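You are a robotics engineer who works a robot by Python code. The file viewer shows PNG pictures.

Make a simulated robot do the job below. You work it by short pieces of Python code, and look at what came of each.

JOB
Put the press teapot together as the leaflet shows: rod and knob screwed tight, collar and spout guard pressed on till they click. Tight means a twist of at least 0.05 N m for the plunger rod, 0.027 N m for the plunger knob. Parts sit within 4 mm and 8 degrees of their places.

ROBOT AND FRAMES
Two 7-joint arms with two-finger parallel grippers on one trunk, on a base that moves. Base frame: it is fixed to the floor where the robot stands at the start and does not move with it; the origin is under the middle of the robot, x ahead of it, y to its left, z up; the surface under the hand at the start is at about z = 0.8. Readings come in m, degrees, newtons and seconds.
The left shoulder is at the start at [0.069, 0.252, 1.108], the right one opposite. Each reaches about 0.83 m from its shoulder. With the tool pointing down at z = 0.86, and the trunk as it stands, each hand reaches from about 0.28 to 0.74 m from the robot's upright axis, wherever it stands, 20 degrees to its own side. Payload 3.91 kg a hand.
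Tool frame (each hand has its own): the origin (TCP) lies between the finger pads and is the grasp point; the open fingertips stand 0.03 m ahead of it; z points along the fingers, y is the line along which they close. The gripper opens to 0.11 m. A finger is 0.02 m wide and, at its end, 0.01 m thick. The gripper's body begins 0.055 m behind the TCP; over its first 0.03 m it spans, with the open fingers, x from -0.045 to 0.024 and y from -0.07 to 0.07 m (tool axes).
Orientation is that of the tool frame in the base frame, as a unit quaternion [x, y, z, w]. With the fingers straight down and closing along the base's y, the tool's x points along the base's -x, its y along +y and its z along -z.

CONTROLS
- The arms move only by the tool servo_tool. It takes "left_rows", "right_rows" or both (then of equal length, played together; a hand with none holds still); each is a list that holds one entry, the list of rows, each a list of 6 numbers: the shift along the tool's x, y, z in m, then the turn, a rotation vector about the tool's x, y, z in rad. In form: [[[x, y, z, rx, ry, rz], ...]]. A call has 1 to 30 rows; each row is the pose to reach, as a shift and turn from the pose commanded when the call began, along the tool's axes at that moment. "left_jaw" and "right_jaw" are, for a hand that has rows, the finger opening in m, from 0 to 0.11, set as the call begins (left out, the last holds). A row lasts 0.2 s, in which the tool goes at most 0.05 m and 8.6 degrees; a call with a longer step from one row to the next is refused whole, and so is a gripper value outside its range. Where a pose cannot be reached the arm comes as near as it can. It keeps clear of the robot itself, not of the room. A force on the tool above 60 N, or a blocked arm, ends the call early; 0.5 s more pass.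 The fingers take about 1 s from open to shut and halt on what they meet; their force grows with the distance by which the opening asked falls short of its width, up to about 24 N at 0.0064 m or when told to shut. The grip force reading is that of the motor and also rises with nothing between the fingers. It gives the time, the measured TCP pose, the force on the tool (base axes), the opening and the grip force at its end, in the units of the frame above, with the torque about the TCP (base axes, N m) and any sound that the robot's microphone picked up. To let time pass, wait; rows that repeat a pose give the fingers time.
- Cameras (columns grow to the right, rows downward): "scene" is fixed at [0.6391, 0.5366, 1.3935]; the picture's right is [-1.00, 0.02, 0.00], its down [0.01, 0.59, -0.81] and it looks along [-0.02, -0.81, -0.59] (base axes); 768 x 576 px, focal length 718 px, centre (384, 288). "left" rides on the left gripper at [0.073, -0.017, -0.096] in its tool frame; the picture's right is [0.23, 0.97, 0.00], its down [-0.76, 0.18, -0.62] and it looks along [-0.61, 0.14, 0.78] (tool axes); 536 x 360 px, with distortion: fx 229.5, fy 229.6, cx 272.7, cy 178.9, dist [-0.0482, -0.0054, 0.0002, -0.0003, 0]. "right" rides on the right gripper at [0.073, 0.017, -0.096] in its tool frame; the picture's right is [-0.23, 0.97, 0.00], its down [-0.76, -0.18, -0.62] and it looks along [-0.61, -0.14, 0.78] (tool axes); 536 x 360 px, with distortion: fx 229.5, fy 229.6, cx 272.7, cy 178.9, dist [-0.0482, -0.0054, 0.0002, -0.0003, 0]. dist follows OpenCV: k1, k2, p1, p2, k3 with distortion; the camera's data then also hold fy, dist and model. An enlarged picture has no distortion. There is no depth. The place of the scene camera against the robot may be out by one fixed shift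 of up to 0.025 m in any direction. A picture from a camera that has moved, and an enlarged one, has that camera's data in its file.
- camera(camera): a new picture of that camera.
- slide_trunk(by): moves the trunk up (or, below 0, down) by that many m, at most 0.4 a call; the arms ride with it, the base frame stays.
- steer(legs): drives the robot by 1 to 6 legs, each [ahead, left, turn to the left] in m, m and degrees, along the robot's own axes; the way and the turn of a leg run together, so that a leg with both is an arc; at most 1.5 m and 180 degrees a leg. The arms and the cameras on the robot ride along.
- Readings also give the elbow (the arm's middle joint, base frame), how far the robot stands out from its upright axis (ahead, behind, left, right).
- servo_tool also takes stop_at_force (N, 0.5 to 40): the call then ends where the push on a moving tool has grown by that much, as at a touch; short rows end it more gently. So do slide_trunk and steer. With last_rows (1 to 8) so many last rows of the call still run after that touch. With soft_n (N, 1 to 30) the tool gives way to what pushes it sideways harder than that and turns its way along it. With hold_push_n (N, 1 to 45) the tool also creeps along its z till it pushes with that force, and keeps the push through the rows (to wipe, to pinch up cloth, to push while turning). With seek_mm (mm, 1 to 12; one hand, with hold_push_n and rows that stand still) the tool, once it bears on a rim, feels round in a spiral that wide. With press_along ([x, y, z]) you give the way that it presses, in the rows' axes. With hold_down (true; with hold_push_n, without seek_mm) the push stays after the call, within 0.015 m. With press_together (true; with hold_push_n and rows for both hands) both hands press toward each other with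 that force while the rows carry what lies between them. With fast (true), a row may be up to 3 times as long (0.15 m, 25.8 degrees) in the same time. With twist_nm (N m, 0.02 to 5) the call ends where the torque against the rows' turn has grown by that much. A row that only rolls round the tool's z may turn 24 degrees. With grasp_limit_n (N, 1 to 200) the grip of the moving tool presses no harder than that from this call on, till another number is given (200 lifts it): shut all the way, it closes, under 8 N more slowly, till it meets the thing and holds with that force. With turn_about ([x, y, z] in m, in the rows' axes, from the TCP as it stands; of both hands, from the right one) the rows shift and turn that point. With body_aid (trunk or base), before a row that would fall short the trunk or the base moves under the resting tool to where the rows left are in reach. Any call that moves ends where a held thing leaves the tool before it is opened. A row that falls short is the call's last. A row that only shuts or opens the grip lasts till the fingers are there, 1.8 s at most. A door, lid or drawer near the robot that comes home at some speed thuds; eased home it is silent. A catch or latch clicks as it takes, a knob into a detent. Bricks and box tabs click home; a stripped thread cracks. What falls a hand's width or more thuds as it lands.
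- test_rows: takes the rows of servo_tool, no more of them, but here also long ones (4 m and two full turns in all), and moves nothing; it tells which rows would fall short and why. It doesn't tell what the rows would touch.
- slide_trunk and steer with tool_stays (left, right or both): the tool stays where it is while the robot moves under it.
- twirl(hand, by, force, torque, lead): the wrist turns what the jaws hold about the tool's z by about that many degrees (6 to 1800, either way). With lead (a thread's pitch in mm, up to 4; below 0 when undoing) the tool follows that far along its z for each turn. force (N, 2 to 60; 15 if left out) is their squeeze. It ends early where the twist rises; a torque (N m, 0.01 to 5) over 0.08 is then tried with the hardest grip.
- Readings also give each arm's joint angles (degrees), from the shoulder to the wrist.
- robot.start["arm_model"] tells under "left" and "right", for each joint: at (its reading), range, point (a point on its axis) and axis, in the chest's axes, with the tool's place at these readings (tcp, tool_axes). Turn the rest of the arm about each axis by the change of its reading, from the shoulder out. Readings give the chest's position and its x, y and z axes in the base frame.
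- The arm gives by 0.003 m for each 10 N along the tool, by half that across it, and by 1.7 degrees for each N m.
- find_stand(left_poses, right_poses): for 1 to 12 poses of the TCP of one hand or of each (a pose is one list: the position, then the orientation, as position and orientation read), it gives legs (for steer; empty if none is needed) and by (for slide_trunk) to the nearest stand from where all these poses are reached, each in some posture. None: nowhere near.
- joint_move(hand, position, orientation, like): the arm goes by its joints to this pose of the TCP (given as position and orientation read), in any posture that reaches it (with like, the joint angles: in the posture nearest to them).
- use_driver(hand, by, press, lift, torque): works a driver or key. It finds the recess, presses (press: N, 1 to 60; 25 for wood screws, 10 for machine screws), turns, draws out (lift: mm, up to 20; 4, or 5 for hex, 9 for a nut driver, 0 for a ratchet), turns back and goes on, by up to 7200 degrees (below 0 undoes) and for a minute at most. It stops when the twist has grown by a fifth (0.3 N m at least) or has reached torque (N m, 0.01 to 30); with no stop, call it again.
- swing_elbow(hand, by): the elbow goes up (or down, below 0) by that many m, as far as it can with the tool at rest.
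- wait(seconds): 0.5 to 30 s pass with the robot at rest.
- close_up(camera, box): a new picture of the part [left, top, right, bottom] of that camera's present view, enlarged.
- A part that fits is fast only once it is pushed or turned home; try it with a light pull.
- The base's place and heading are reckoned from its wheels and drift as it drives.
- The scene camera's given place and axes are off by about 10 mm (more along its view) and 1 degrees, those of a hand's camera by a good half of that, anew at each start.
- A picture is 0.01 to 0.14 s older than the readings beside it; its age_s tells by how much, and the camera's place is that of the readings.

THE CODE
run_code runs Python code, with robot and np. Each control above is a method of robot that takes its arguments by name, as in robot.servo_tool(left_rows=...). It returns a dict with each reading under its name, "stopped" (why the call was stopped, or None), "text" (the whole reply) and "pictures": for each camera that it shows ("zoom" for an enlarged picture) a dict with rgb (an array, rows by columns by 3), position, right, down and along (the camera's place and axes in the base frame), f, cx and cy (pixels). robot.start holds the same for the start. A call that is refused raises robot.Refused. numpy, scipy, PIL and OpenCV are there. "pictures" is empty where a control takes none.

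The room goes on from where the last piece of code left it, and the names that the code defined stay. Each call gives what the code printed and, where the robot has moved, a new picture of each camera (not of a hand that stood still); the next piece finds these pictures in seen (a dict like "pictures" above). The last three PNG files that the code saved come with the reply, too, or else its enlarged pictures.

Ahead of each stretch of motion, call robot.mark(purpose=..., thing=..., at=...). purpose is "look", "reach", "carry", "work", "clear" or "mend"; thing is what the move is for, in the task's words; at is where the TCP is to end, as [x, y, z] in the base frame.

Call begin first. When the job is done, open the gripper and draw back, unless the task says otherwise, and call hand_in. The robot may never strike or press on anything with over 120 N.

Request:
begin()

```text
The code runs in /workdir/runs/start0.
time: 0.0
left_position: [0.5064, 0.0713, 1.1792]
left_orientation: [0.0, 1.0, 0.0, 0.0]
left_force: [-0.2, 0.1, 0.1]
left_ft_torque: [0.02, -0.01, 0.01]
left_gripper_width: 0.1103
left_gripper_force: 0.0
left_joint angles: [143.3, 16.5, -79.4, 76.6, -70.2, 111.4, -113.9]
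left_elbow: [0.3663, 0.3161, 1.2485]
right_position: [0.4348, -0.3418, 1.0904]
right_orientation: [0.0, 1.0, 0.0, 0.0]
right_force: [0.1, 0.1, -0.2]
right_ft_torque: [0.0, -0.01, -0.01]
right_gripper_width: 0.1101
right_gripper_force: 0.0
right_joint angles: [7.9, 128.1, 32.2, 110.9, 124.9, -82.8, 36.3]
right_elbow: [0.1726, -0.5037, 1.3047]
trunk travel left (down, up): [-0.373, 0.142]
robot x, y, heading: [0.0003, -0.0026, -0.1]
stands out: [0.555, 0.3, 0.391, 0.585]
chest position: [0.0517, -0.0, 1.1169]
chest axes: [[0.8733, 0.0, -0.4871], [0.0, 1.0, 0.0], [0.4871, 0.0, 0.8733]]
at 0 s; pictures: scene, right, left
```

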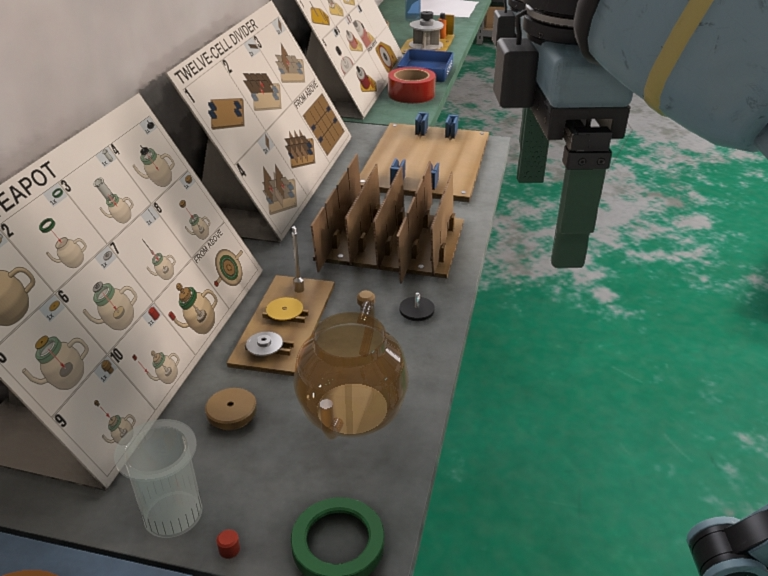

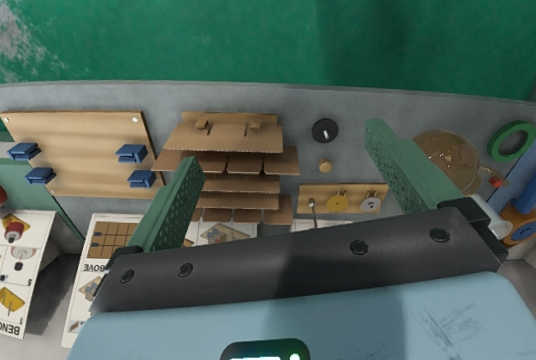

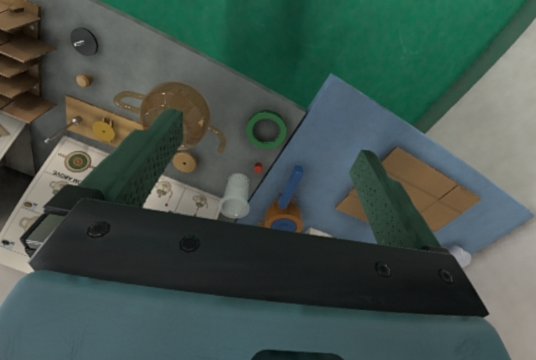

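```python
from PIL import Image
import cv2
def zoom(cam, box, name):
    r = robot.close_up(camera=cam, box=box)
    p = r['pictures']['zoom']
    Image.fromarray(p['rgb']).save(name)
    return p
p=zoom('scene',[0,90,270,300],'a.png'); print(p['rgb'].shape, {k:v for k,v in p.items() if k!='rgb'})
p=zoom('scene',[0,280,270,490],'b.png')
p=zoom('scene',[200,200,470,450],'c.png')
print(robot.start.keys()); print(robot.start['arm_model'])
for k,p in robot.start['pictures'].items(): print(k,{k:v for k,v in p.items() if k!='rgb'})
```

```text
(576, 768, 3) {'position': array([0.6391, 0.5366, 1.3935]), 'right': array([-0.9997,  0.0241,  0.    ]), 'down': array([ 0.0141,  0.5867, -0.8097]), 'along': array([-0.0195, -0.8095, -0.5868]), 'f': 1969.8, 'cx': 1053.3, 'cy': 543.1, 'age_s': 0.053}
dict_keys(['stopped', 'text', 'time', 'left_position', 'left_orientation', 'left_force', 'left_ft_torque', 'left_gripper_width', 'left_gripper_force', 'left_joint angles', 'left_elbow', 'right_position', 'right_orientation', 'right_force', 'right_ft_torque', 'right_gripper_width', 'right_gripper_force', 'right_joint angles', 'right_elbow', 'trunk travel left (down, up)', 'robot x, y, heading', 'stands out', 'chest position', 'chest axes', 'pictures', 'arm_model'])
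{'left': {'at': [143.26, 16.47, -79.37, 76.59, -70.2, 111.41, -113.87], 'range': [[-66.0, 170.0], [-23.0, 147.0], [-147.0, 147.0], [2.0, 144.0], [-164.0, 164.0], [-115.0, 115.0], [-172.0, 172.0]], 'point': [[0.02, 0.182, 0.0], [0.02, 0.252, 0.0], [0.0773, 0.2803, 0.0767], [0.2115, 0.3181, 0.2657], [0.243, 0.2493, 0.3353], [0.2746, 0.0715, 0.4403], [0.3014, 0.0715, 0.3923]], 'axis': [[0.0, -1.0, 0.0], [-0.8013, 0.0, 0.5982], [-0.5737, -0.2835, -0.7684], [0.8189, -0.177, -0.546], [-0.1513, 0.8511, -0.5028], [0.7983, 0.4052, 0.4455], [-0.4874, 0.0002, 0.8732]], 'slides': [False, False, False, False, False, False, False], 'tcp': [0.3672, 0.0714, 0.2744], 'tool_axes': [[-0.8732, -0.0006, -0.4874], [-0.0004, 1.0, -0.0005], [0.4874, -0.0002, -0.8732]]}, 'right': {'at': [7.92, 128.11, 32.22, 110.87, 124.9, -82.76, 36.34], 'range': [[-66.0, 170.0], [-23.0, 147.0], [-147.0, 147.0], [2.0, 144.0], [-164.0, 164.0], [-115.0, 115.0], [-172.0, 172.0]], 'point': [[0.02, -0.182, 0.0], [0.02, -0.252, 0.0], [0.0115, -0.3306, 0.061], [0.0151, -0.504, 0.2194], [0.0957, -0.4647, 0.2697], [0.2543, -0.3419, 0.328], [0.2811, -0.3419, 0.28]], 'axis': [[0.0, -1.0, 0.0], [-0.9905, 0.0, -0.1378], [-0.085, -0.7868, 0.6113], [-0.6198, 0.5222, 0.5858], [0.7593, 0.5878, 0.2793], [0.5175, -0.8055, 0.2888], [0.4873, 0.0, -0.8733]], 'slides': [False, False, False, False, False, False, False], 'tcp': [0.3469, -0.3419, 0.1621], 'tool_axes': [[-0.8733, 0.0001, -0.4873], [0.0001, 1.0, 0.0], [0.4873, 0.0, -0.8733]]}}
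scene {'position': array([0.6391, 0.5366, 1.3935]), 'right': array([-0.9997,  0.0241,  0.    ]), 'down': array([ 0.0141,  0.5867, -0.8097]), 'along': array([-0.0195, -0.8095, -0.5868]), 'f': 718.1, 'cx': 384.0, 'cy': 288.0, 'age_s': 0.053}
right {'position': array([ 0.3612, -0.324 ,  1.1863]), 'right': array([2.270e-01, 9.739e-01, 6.000e-04]), 'down': array([ 0.7605, -0.1776,  0.6245]), 'along': array([ 0.6083, -0.1414, -0.781 ]), 'f': 229.5, 'cx': 272.7, 'cy': 178.9, 'fy': 229.6, 'dist': array([-0.0482, -0.0054,  0.0002, -0.0003,  0.    ]), 'model': 'radial', 'age_s': 0.035}
left {'position': array([0.4348, 0.0546, 1.2718]), 'right': array([-0.2278,  0.9737, -0.0019]), 'down': array([0.7615, 0.1794, 0.6228]), 'along': array([ 0.6067,  0.1404, -0.7824]), 'f': 229.5, 'cx': 272.7, 'cy': 178.9, 'fy': 229.6, 'dist': array([-0.0482, -0.0054,  0.0002, -0.0003,  0.    ]), 'model': 'radial', 'age_s': 0.04}
at 0 s; pictures: a.png, b.png, c.png
```

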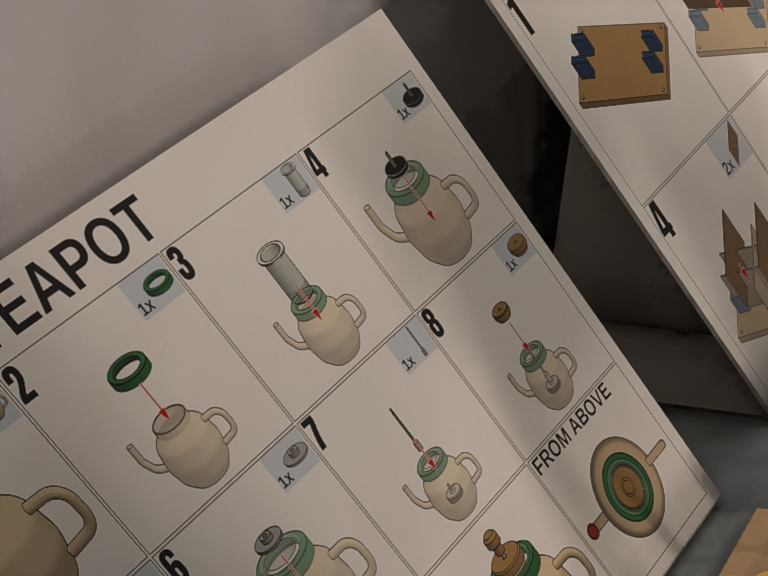

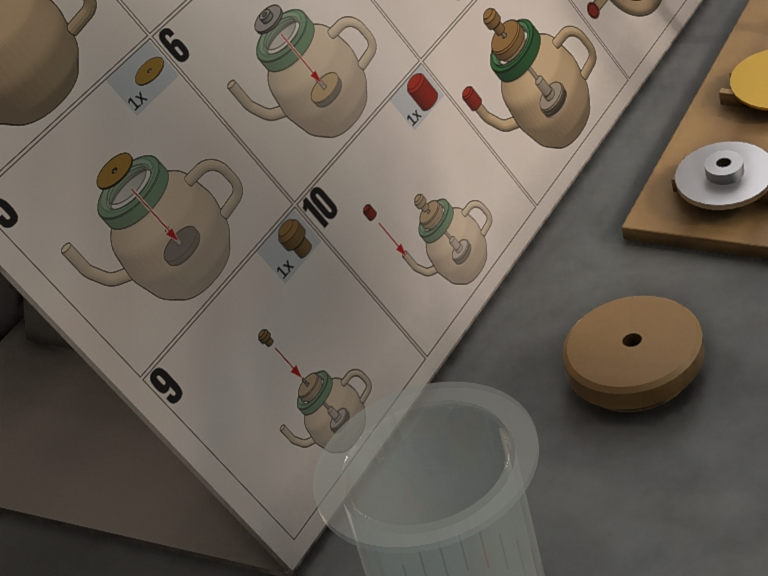

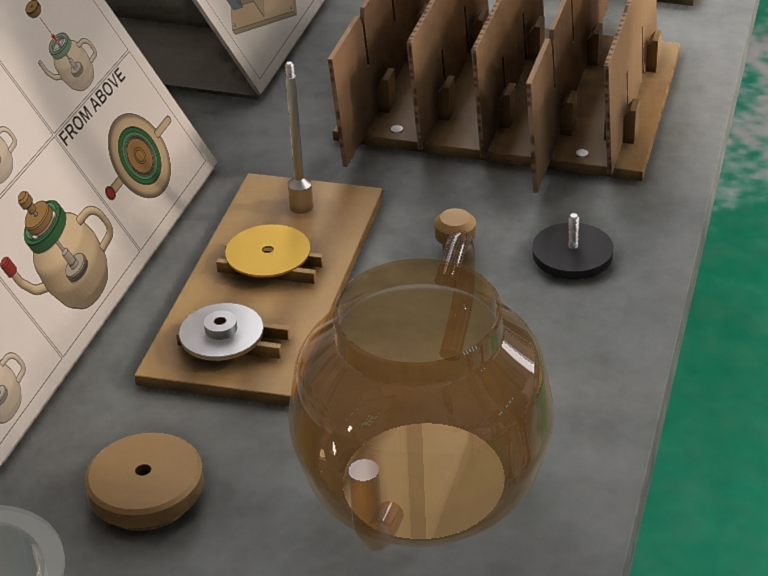

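```python
def big(cam, box, scale=6):
    # mosaic at given scale
    l,t,r,b = box
    W=(r-l)*scale; H=(b-t)*scale
    out=np.zeros((H,W,3),np.uint8)
    tw,th=768//scale,576//scale
    for y in range(t,b,th):
        for x in range(l,r,tw):
            x0=min(x,768-tw); y0=min(y,576-th)
            p=robot.close_up(camera=cam,box=[x0,y0,x0+tw,y0+th])['pictures']['zoom']
            im=p['rgb']
            ox=(x0-l)*scale; oy=(y0-t)*scale
            xs=max(ox,0); ys=max(oy,0); xe=min(ox+768,W); ye=min(oy+576,H)
            out[ys:ye,xs:xe]=im[ys-oy:ye-oy,xs-ox:xe-ox]
    return out,p
full,p=big('scene',[0,0,512,576])
print({k:v for k,v in p.items() if k!='rgb'})
Image.fromarray(full).save('full0.png')
# leaflet corners
src=np.float32([[141,92],[262,271],[106,488],[0,173]])*6
# use known panel-grid corners
src=np.float32([[150,115],[257,270],[153,407],[14,205]])*6
src=np.float32([[150.5,115.5],[259,273],[156,410],[61,181]])*6
dst=np.float32([[1600,100],[1600,1500],[800,1500],[800,100]])
Hm=cv2.getPerspectiveTransform(src,dst)
rect=cv2.warpPerspective(full,Hm,(1700,1600))
Image.fromarray(rect[0:800]).save('a.png');Image.fromarray(rect[500:1600,0:900]).save('b.png');Image.fromarray(rect[500:1600,750:1700]).save('c.png')
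```

```text
{'position': array([0.6391, 0.5366, 1.3935]), 'right': array([-0.9997,  0.0241,  0.    ]), 'down': array([ 0.0141,  0.5867, -0.8097]), 'along': array([-0.0195, -0.8095, -0.5868]), 'f': 4308.9, 'cx': 0.0, 'cy': -1152.0, 'age_s': 0.053}
at 0 s; pictures: a.png, b.png, c.png
```

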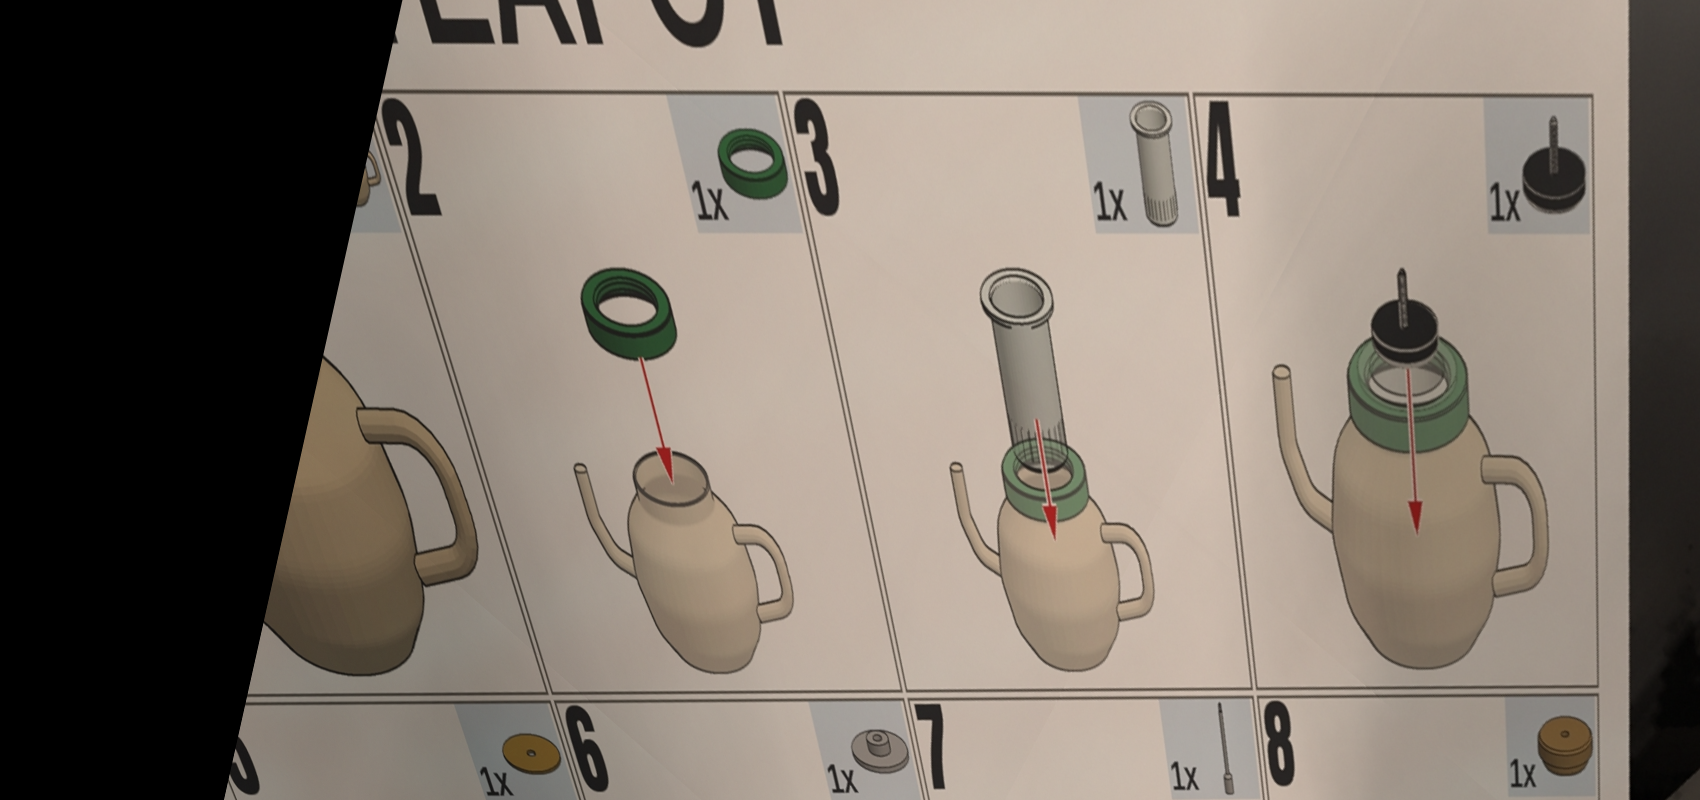

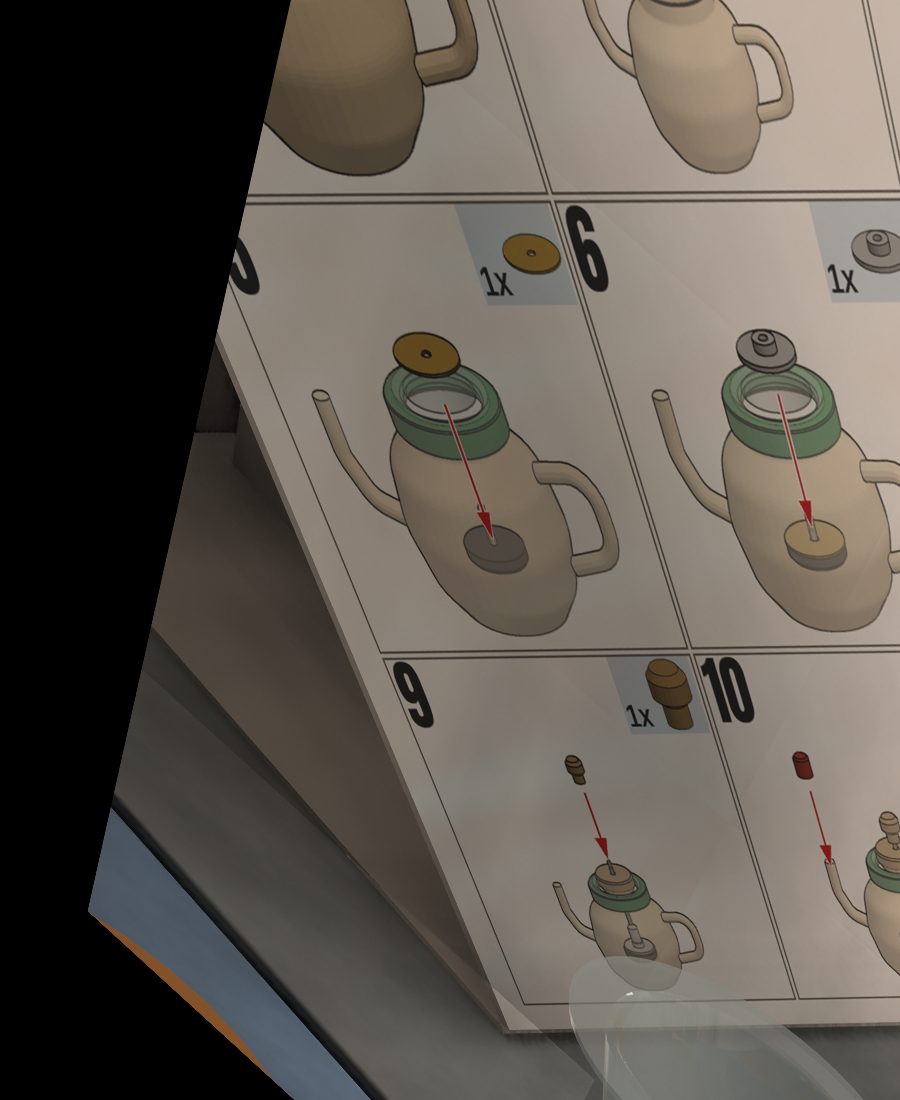

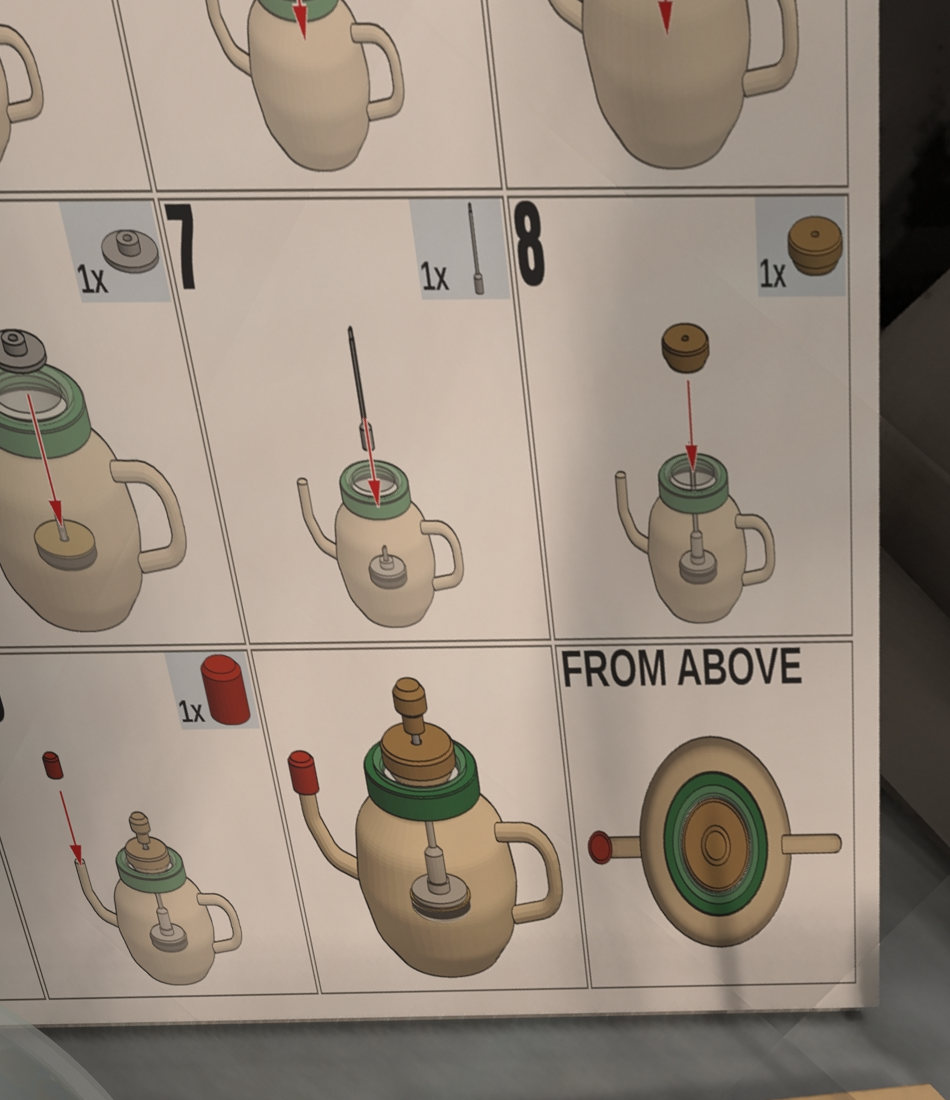

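```python
def crop(full,box,name,s=6):
    l,t,r,b=box
    Image.fromarray(full[t*s:b*s,l*s:r*s]).save(name)
crop(full,[220,215,450,385],'a.png')
crop(full,[190,280,420,450],'b.png')
crop(full,[100,405,400,576],'c.png')
```

```text
at 0 s; pictures: a.png, b.png, c.png
```

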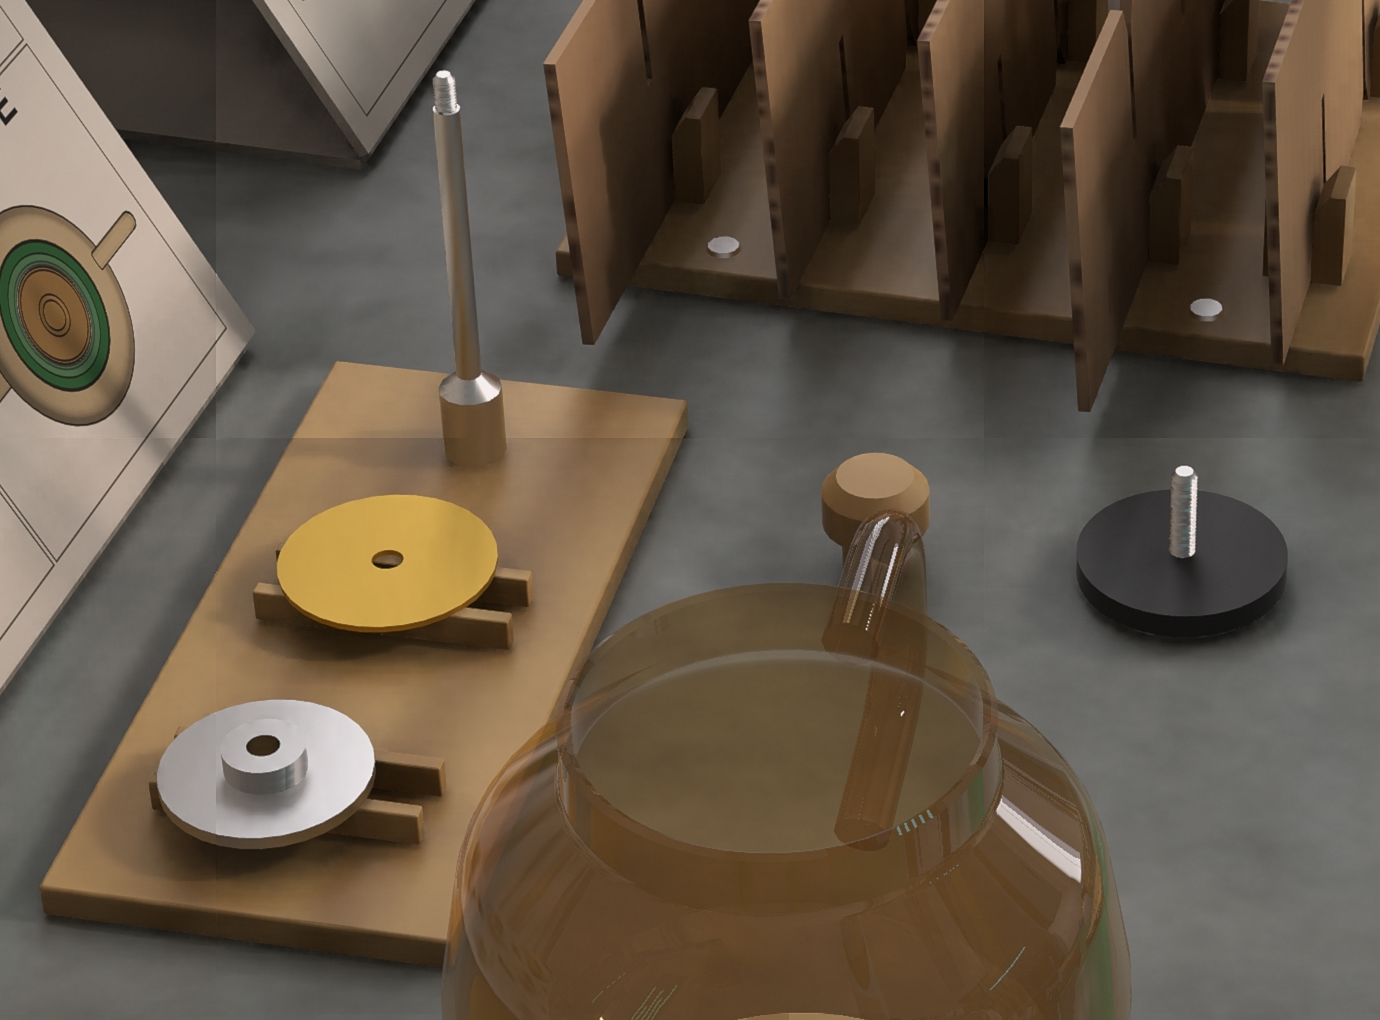

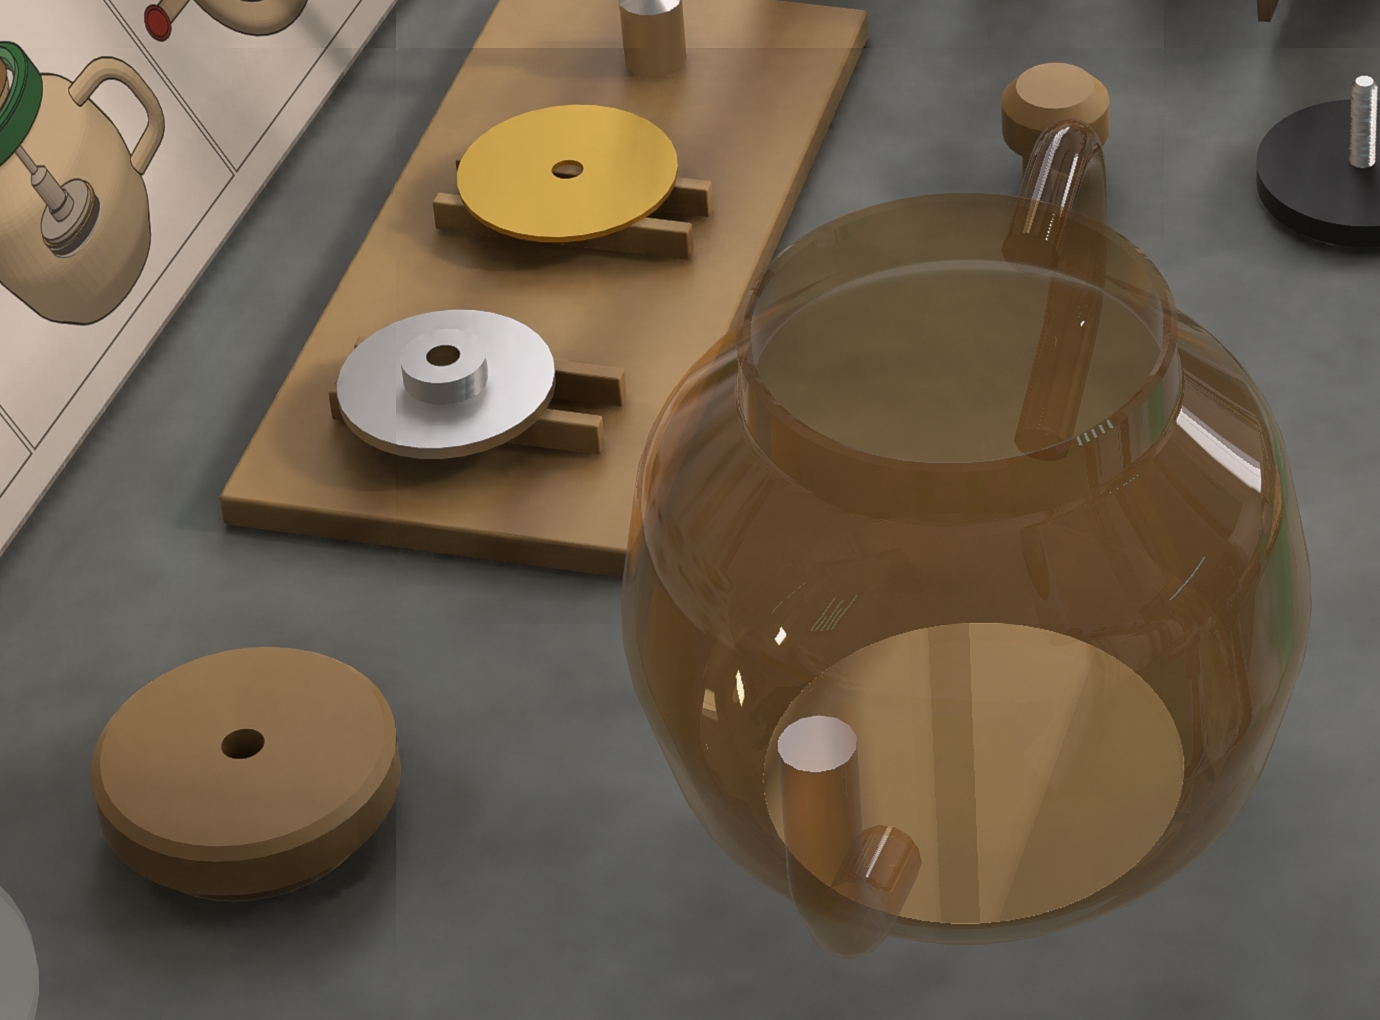

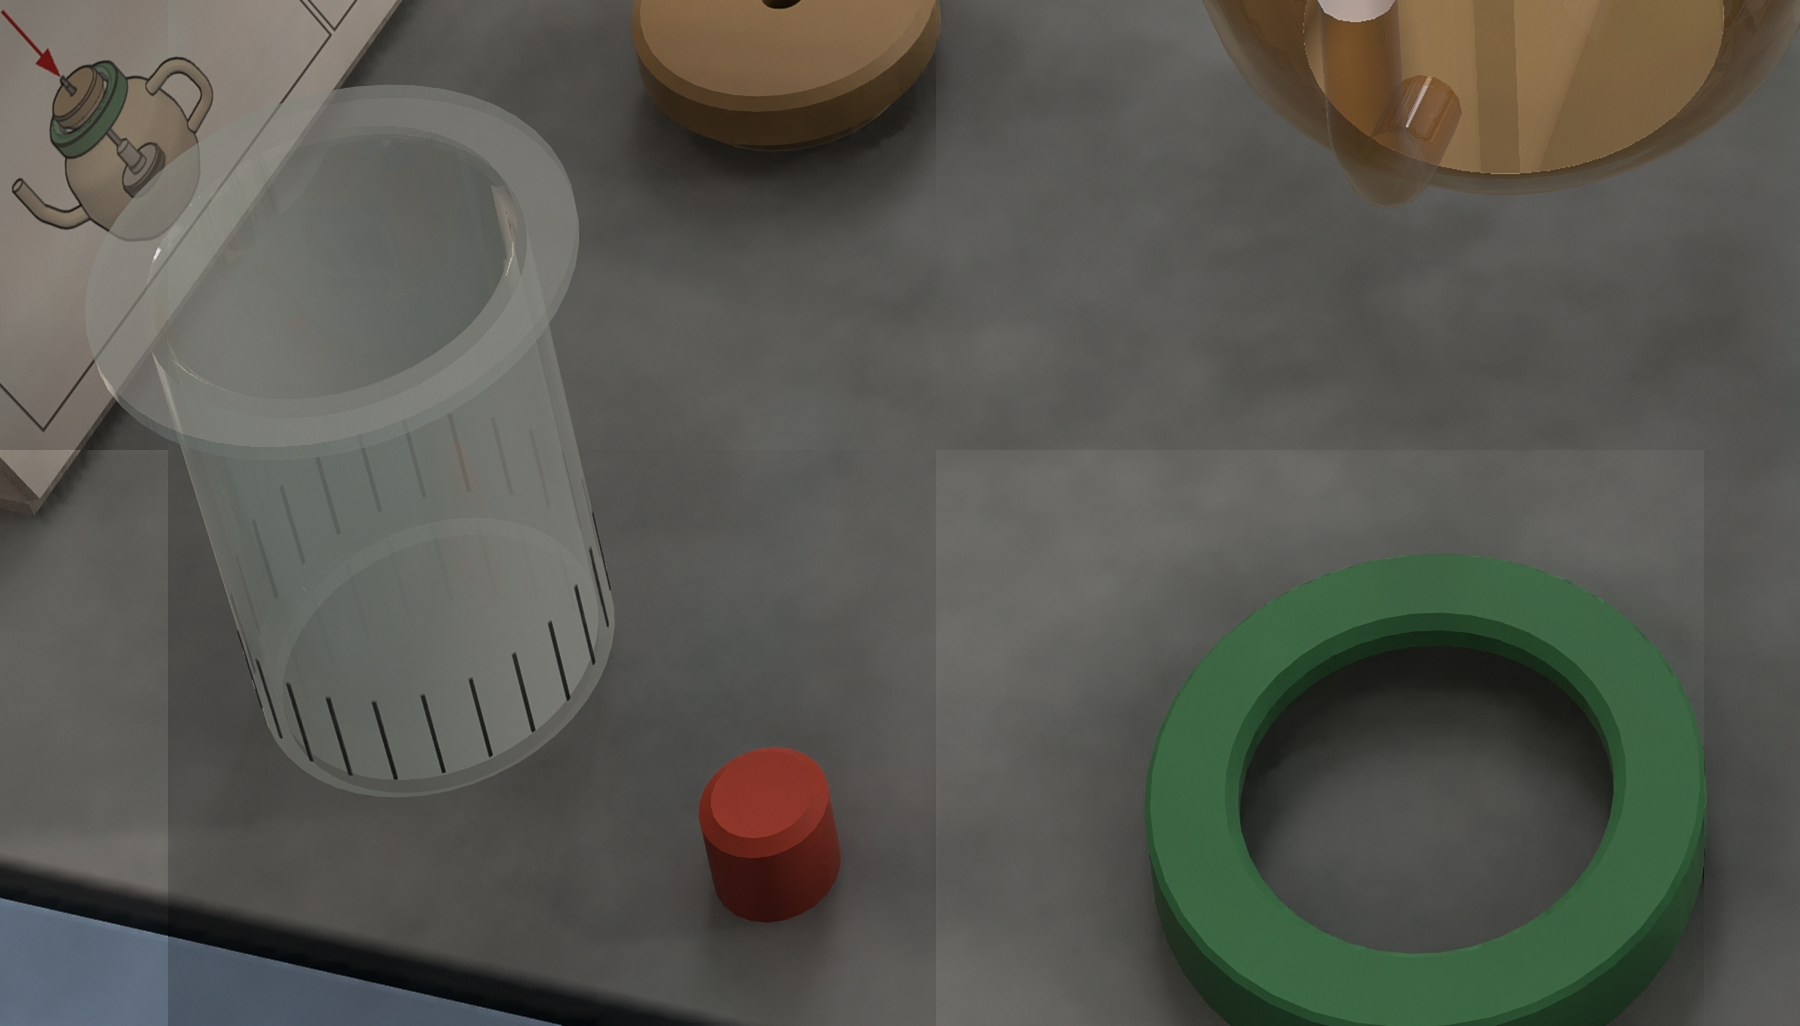

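```python
import pickle
PICS={}
def z(cam, box, key):
    p=robot.close_up(camera=cam,box=[int(b) for b in box])['pictures']['zoom']
    p['cam']=cam
    PICS[key]=p
    Image.fromarray(p['rgb']).save(key+'.png')
    return p
p=z('left',[50,20,210,160],'L0a'); print(p['rgb'].shape,{k:v for k,v in p.items() if k!='rgb'})
p=z('left',[160,95,310,230],'L0b')
p=z('right',[280,110,420,225],'R0a')
```

```text
(357, 536, 3) {'position': array([0.4348, 0.0546, 1.2718]), 'right': array([-0.2278,  0.9737, -0.0019]), 'down': array([0.7615, 0.1794, 0.6228]), 'along': array([ 0.6067,  0.1404, -0.7824]), 'f': 519.7, 'cx': 619.5, 'cy': 400.1, 'age_s': 0.04, 'cam': 'left'}
at 0 s; pictures: L0a.png, L0b.png, R0a.png
```

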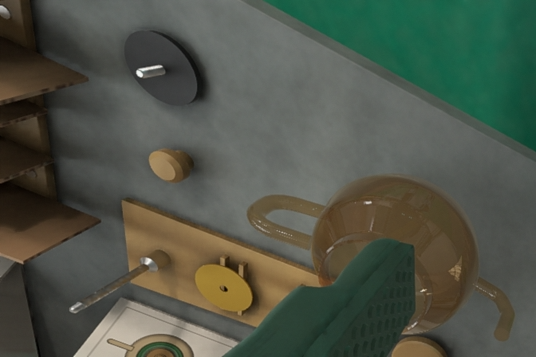

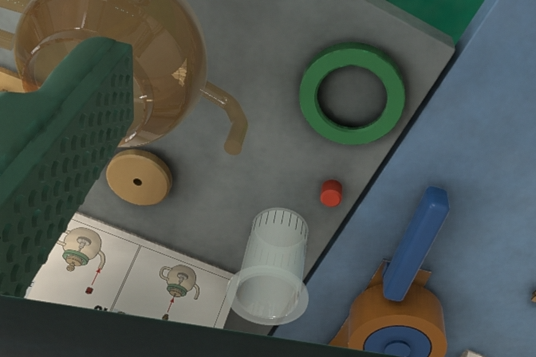

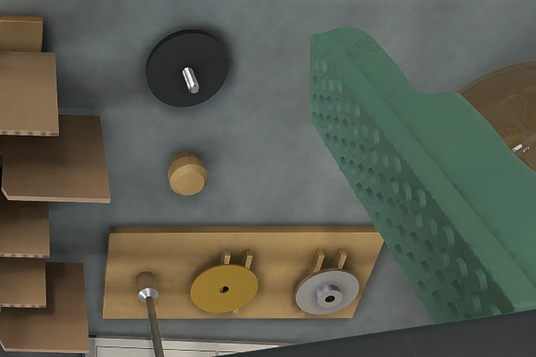

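```python
from scipy.spatial.transform import Rotation as Rot
from scipy.optimize import least_squares
np.set_printoptions(precision=4,suppress=True,linewidth=150)
S0=dict(robot.start['pictures']['scene']); S0.update(rgb=full,f=4308.9,cx=384*6.,cy=288*6.,cam='scene'); PICS['S0']=S0
def ray(p,uv):
    d=p['along']+p['right']*(uv[0]-p['cx'])/p['f']+p['down']*(uv[1]-p['cy'])/p['f']
    return np.array(p['position']),d/np.linalg.norm(d)
def tri(obs):
    A=np.zeros((3,3));b=np.zeros(3);rs=[]
    for k,uv in obs:
        o,d=ray(PICS[k],uv);M=np.eye(3)-np.outer(d,d);A+=M;b+=M@o;rs.append((o,M))
    x=np.linalg.solve(A,b)
    return x,[round(1000*np.linalg.norm(M@(x-o)),1) for o,M in rs]
def A_(u,v):return (u+220*6,v+215*6)
def B_(u,v):return (u+190*6,v+280*6)
def C_(u,v):return (u+100*6,v+405*6)
obs={'stud':[('S0',A_(1184,471)),('L0a',(139,73)),('R0a',(194,89))],
'knob':[('S0',A_(875,475)),('L0a',(163,167)),('R0a',(187,180))],
'yel':[('S0',A_(387,559)),('L0a',(223,289)),('R0a',(224,289))],
'sil':[('S0',A_(263,744)),('R0a',(330,298))],
'rodtip':[('S0',A_(443,75)),('L0a',(71,310))],
'lid':[('S0',B_(243,743)),('L0b',(137,182))],
'red':[('S0',C_(768,792)),('L0b',(330,197))],
'collar':[('S0',C_(1426,783)),('L0b',(352,96))],
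'spout':[('S0',B_(817,743)),('L0b',(233,148))],
'inf':[('S0',C_(335,262)),('L0b',(267,297))],
}
for k,o in obs.items(): print(k,*tri(o))
def size(x,px): return px*np.dot(x-S0['position'],S0['along'])/S0['f']
for k,px in [('stud',210),('stud',26),('knob',108),('yel',220),('yel',32),('sil',217),('sil',85),('sil',34),('rodtip',26),('lid',308),('lid',43),('red',130),('collar',560),('collar',375),('spout',79),('inf',480),('inf',350)]:
    print(k,round(1000*size(tri(obs[k])[0],px),1))
```

```text
stud [ 0.5732 -0.2751  0.8099] [np.float64(12.2), np.float64(13.3), np.float64(8.5)]
knob [ 0.645  -0.2842  0.8029] [np.float64(11.9), np.float64(12.4), np.float64(8.6)]
yel [ 0.7588 -0.265   0.797 ] [np.float64(13.5), np.float64(12.6), np.float64(9.8)]
sil [ 0.7827 -0.1807  0.8031] [np.float64(8.8), np.float64(8.8)]
rodtip [ 0.7506 -0.3522  0.8679] [np.float64(8.7), np.float64(8.7)]
lid [ 0.8138 -0.0905  0.7764] [np.float64(7.1), np.float64(7.1)]
red [0.7871 0.0996 0.7797] [np.float64(5.5), np.float64(5.5)]
collar [0.6779 0.0975 0.7727] [np.float64(3.6), np.float64(3.6)]
spout [0.6898 0.0102 0.8728] [np.float64(6.2), np.float64(6.2)]
inf [0.853  0.0566 0.8648] [np.float64(7.5), np.float64(7.5)]
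stud 48.8
stud 6.0
knob 25.3
yel 50.9
yel 7.4
sil 46.6
sil 18.2
sil 7.3
rodtip 6.2
lid 61.9
lid 8.6
red 21.5
collar 93.4
collar 62.6
spout 13.4
inf 77.4
inf 56.4
at 0 s; pictures: none, as the robot has not moved
```

```python
p=z('scene',[450,90,706,282],'S0f')
p=z('scene',[504,190,632,286],'S0f1')
p=z('scene',[470,100,598,196],'S0f2')
```

```text
at 0 s; pictures: S0f.png, S0f1.png, S0f2.png
```

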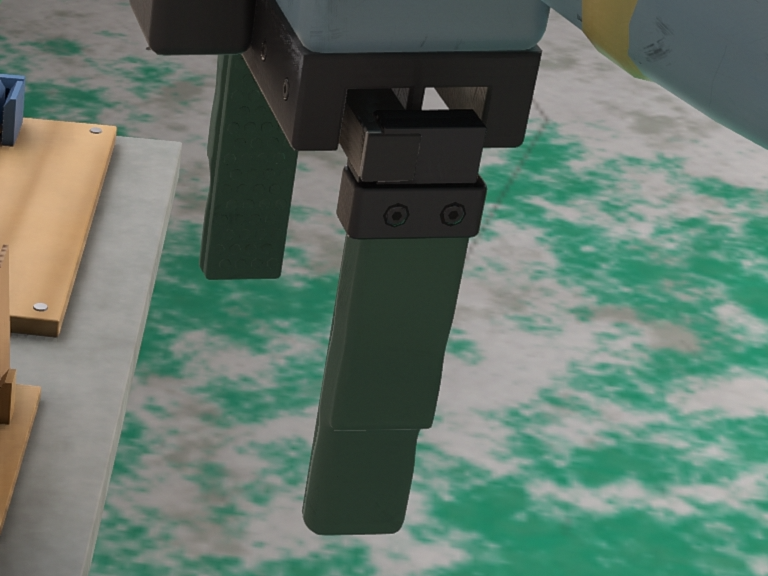

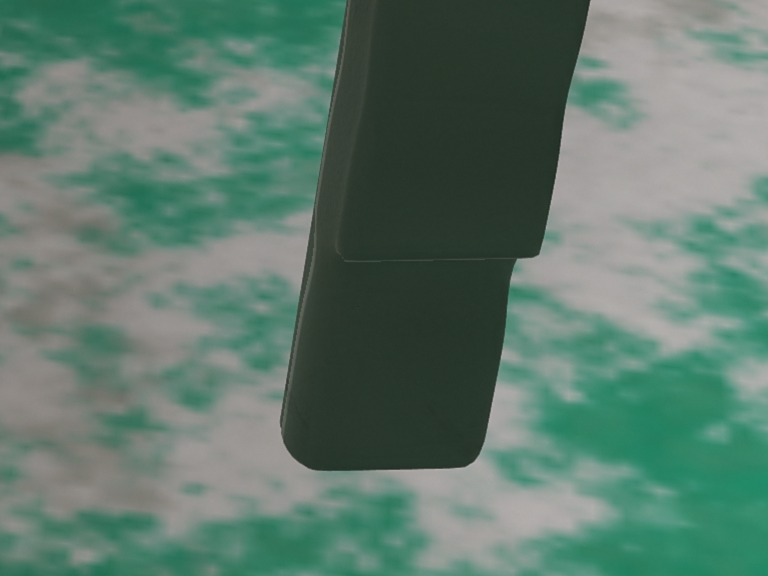

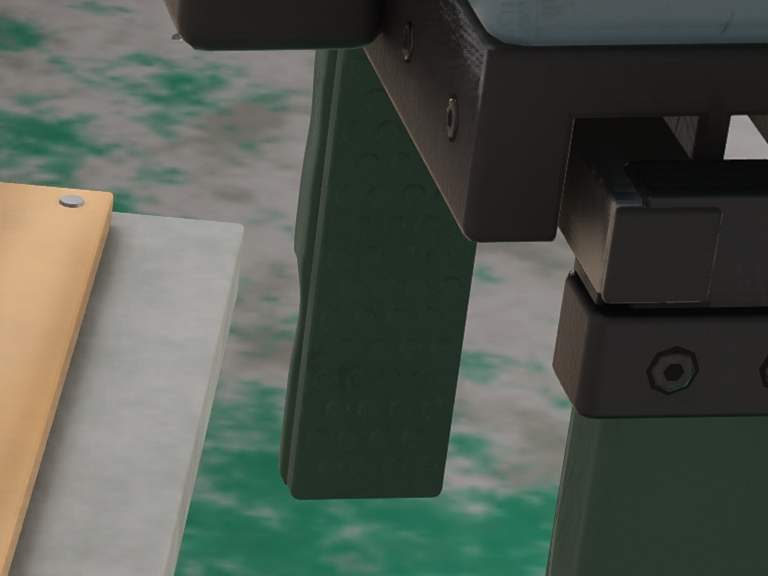

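```python
def mont(keys,name,sc=2,cols=2):
    ims=[cv2.resize(PICS[k]['rgb'] if isinstance(k,str) else k,None,fx=sc,fy=sc,interpolation=cv2.INTER_CUBIC) for k in keys]
    h=max(i.shape[0] for i in ims); w=max(i.shape[1] for i in ims)
    rows=(len(ims)+cols-1)//cols
    out=np.zeros((h*rows,w*min(cols,len(ims)),3),np.uint8)
    for n,i in enumerate(ims): out[(n//cols)*h:(n//cols)*h+i.shape[0],(n%cols)*w:(n%cols)*w+i.shape[1]]=i
    Image.fromarray(out).save(name); print(name,'cell',w,h)
def z(cam, box, key, save=False):
    p=robot.close_up(camera=cam,box=[int(b) for b in box])['pictures']['zoom']
    p['cam']=cam
    p['st']=dict(ST)
    PICS[key]=p
    if save: Image.fromarray(p['rgb']).save(key+'.png')
    return p
ST={k:v for k,v in robot.start.items() if k not in('pictures','text','arm_model')}
for p in PICS.values(): p['st']=dict(ST)
z('left',[100,100,220,190],'L0f1');z('left',[320,140,440,230],'L0f2')
z('right',[120,145,240,235],'R0f1');z('right',[340,110,460,200],'R0f2')
mont(['L0f1','L0f2'],'a.png',1.8);mont(['R0f1','R0f2'],'b.png',1.8)
```

```text
a.png cell 965 643
b.png cell 965 643
at 0 s; pictures: a.png, b.png
```

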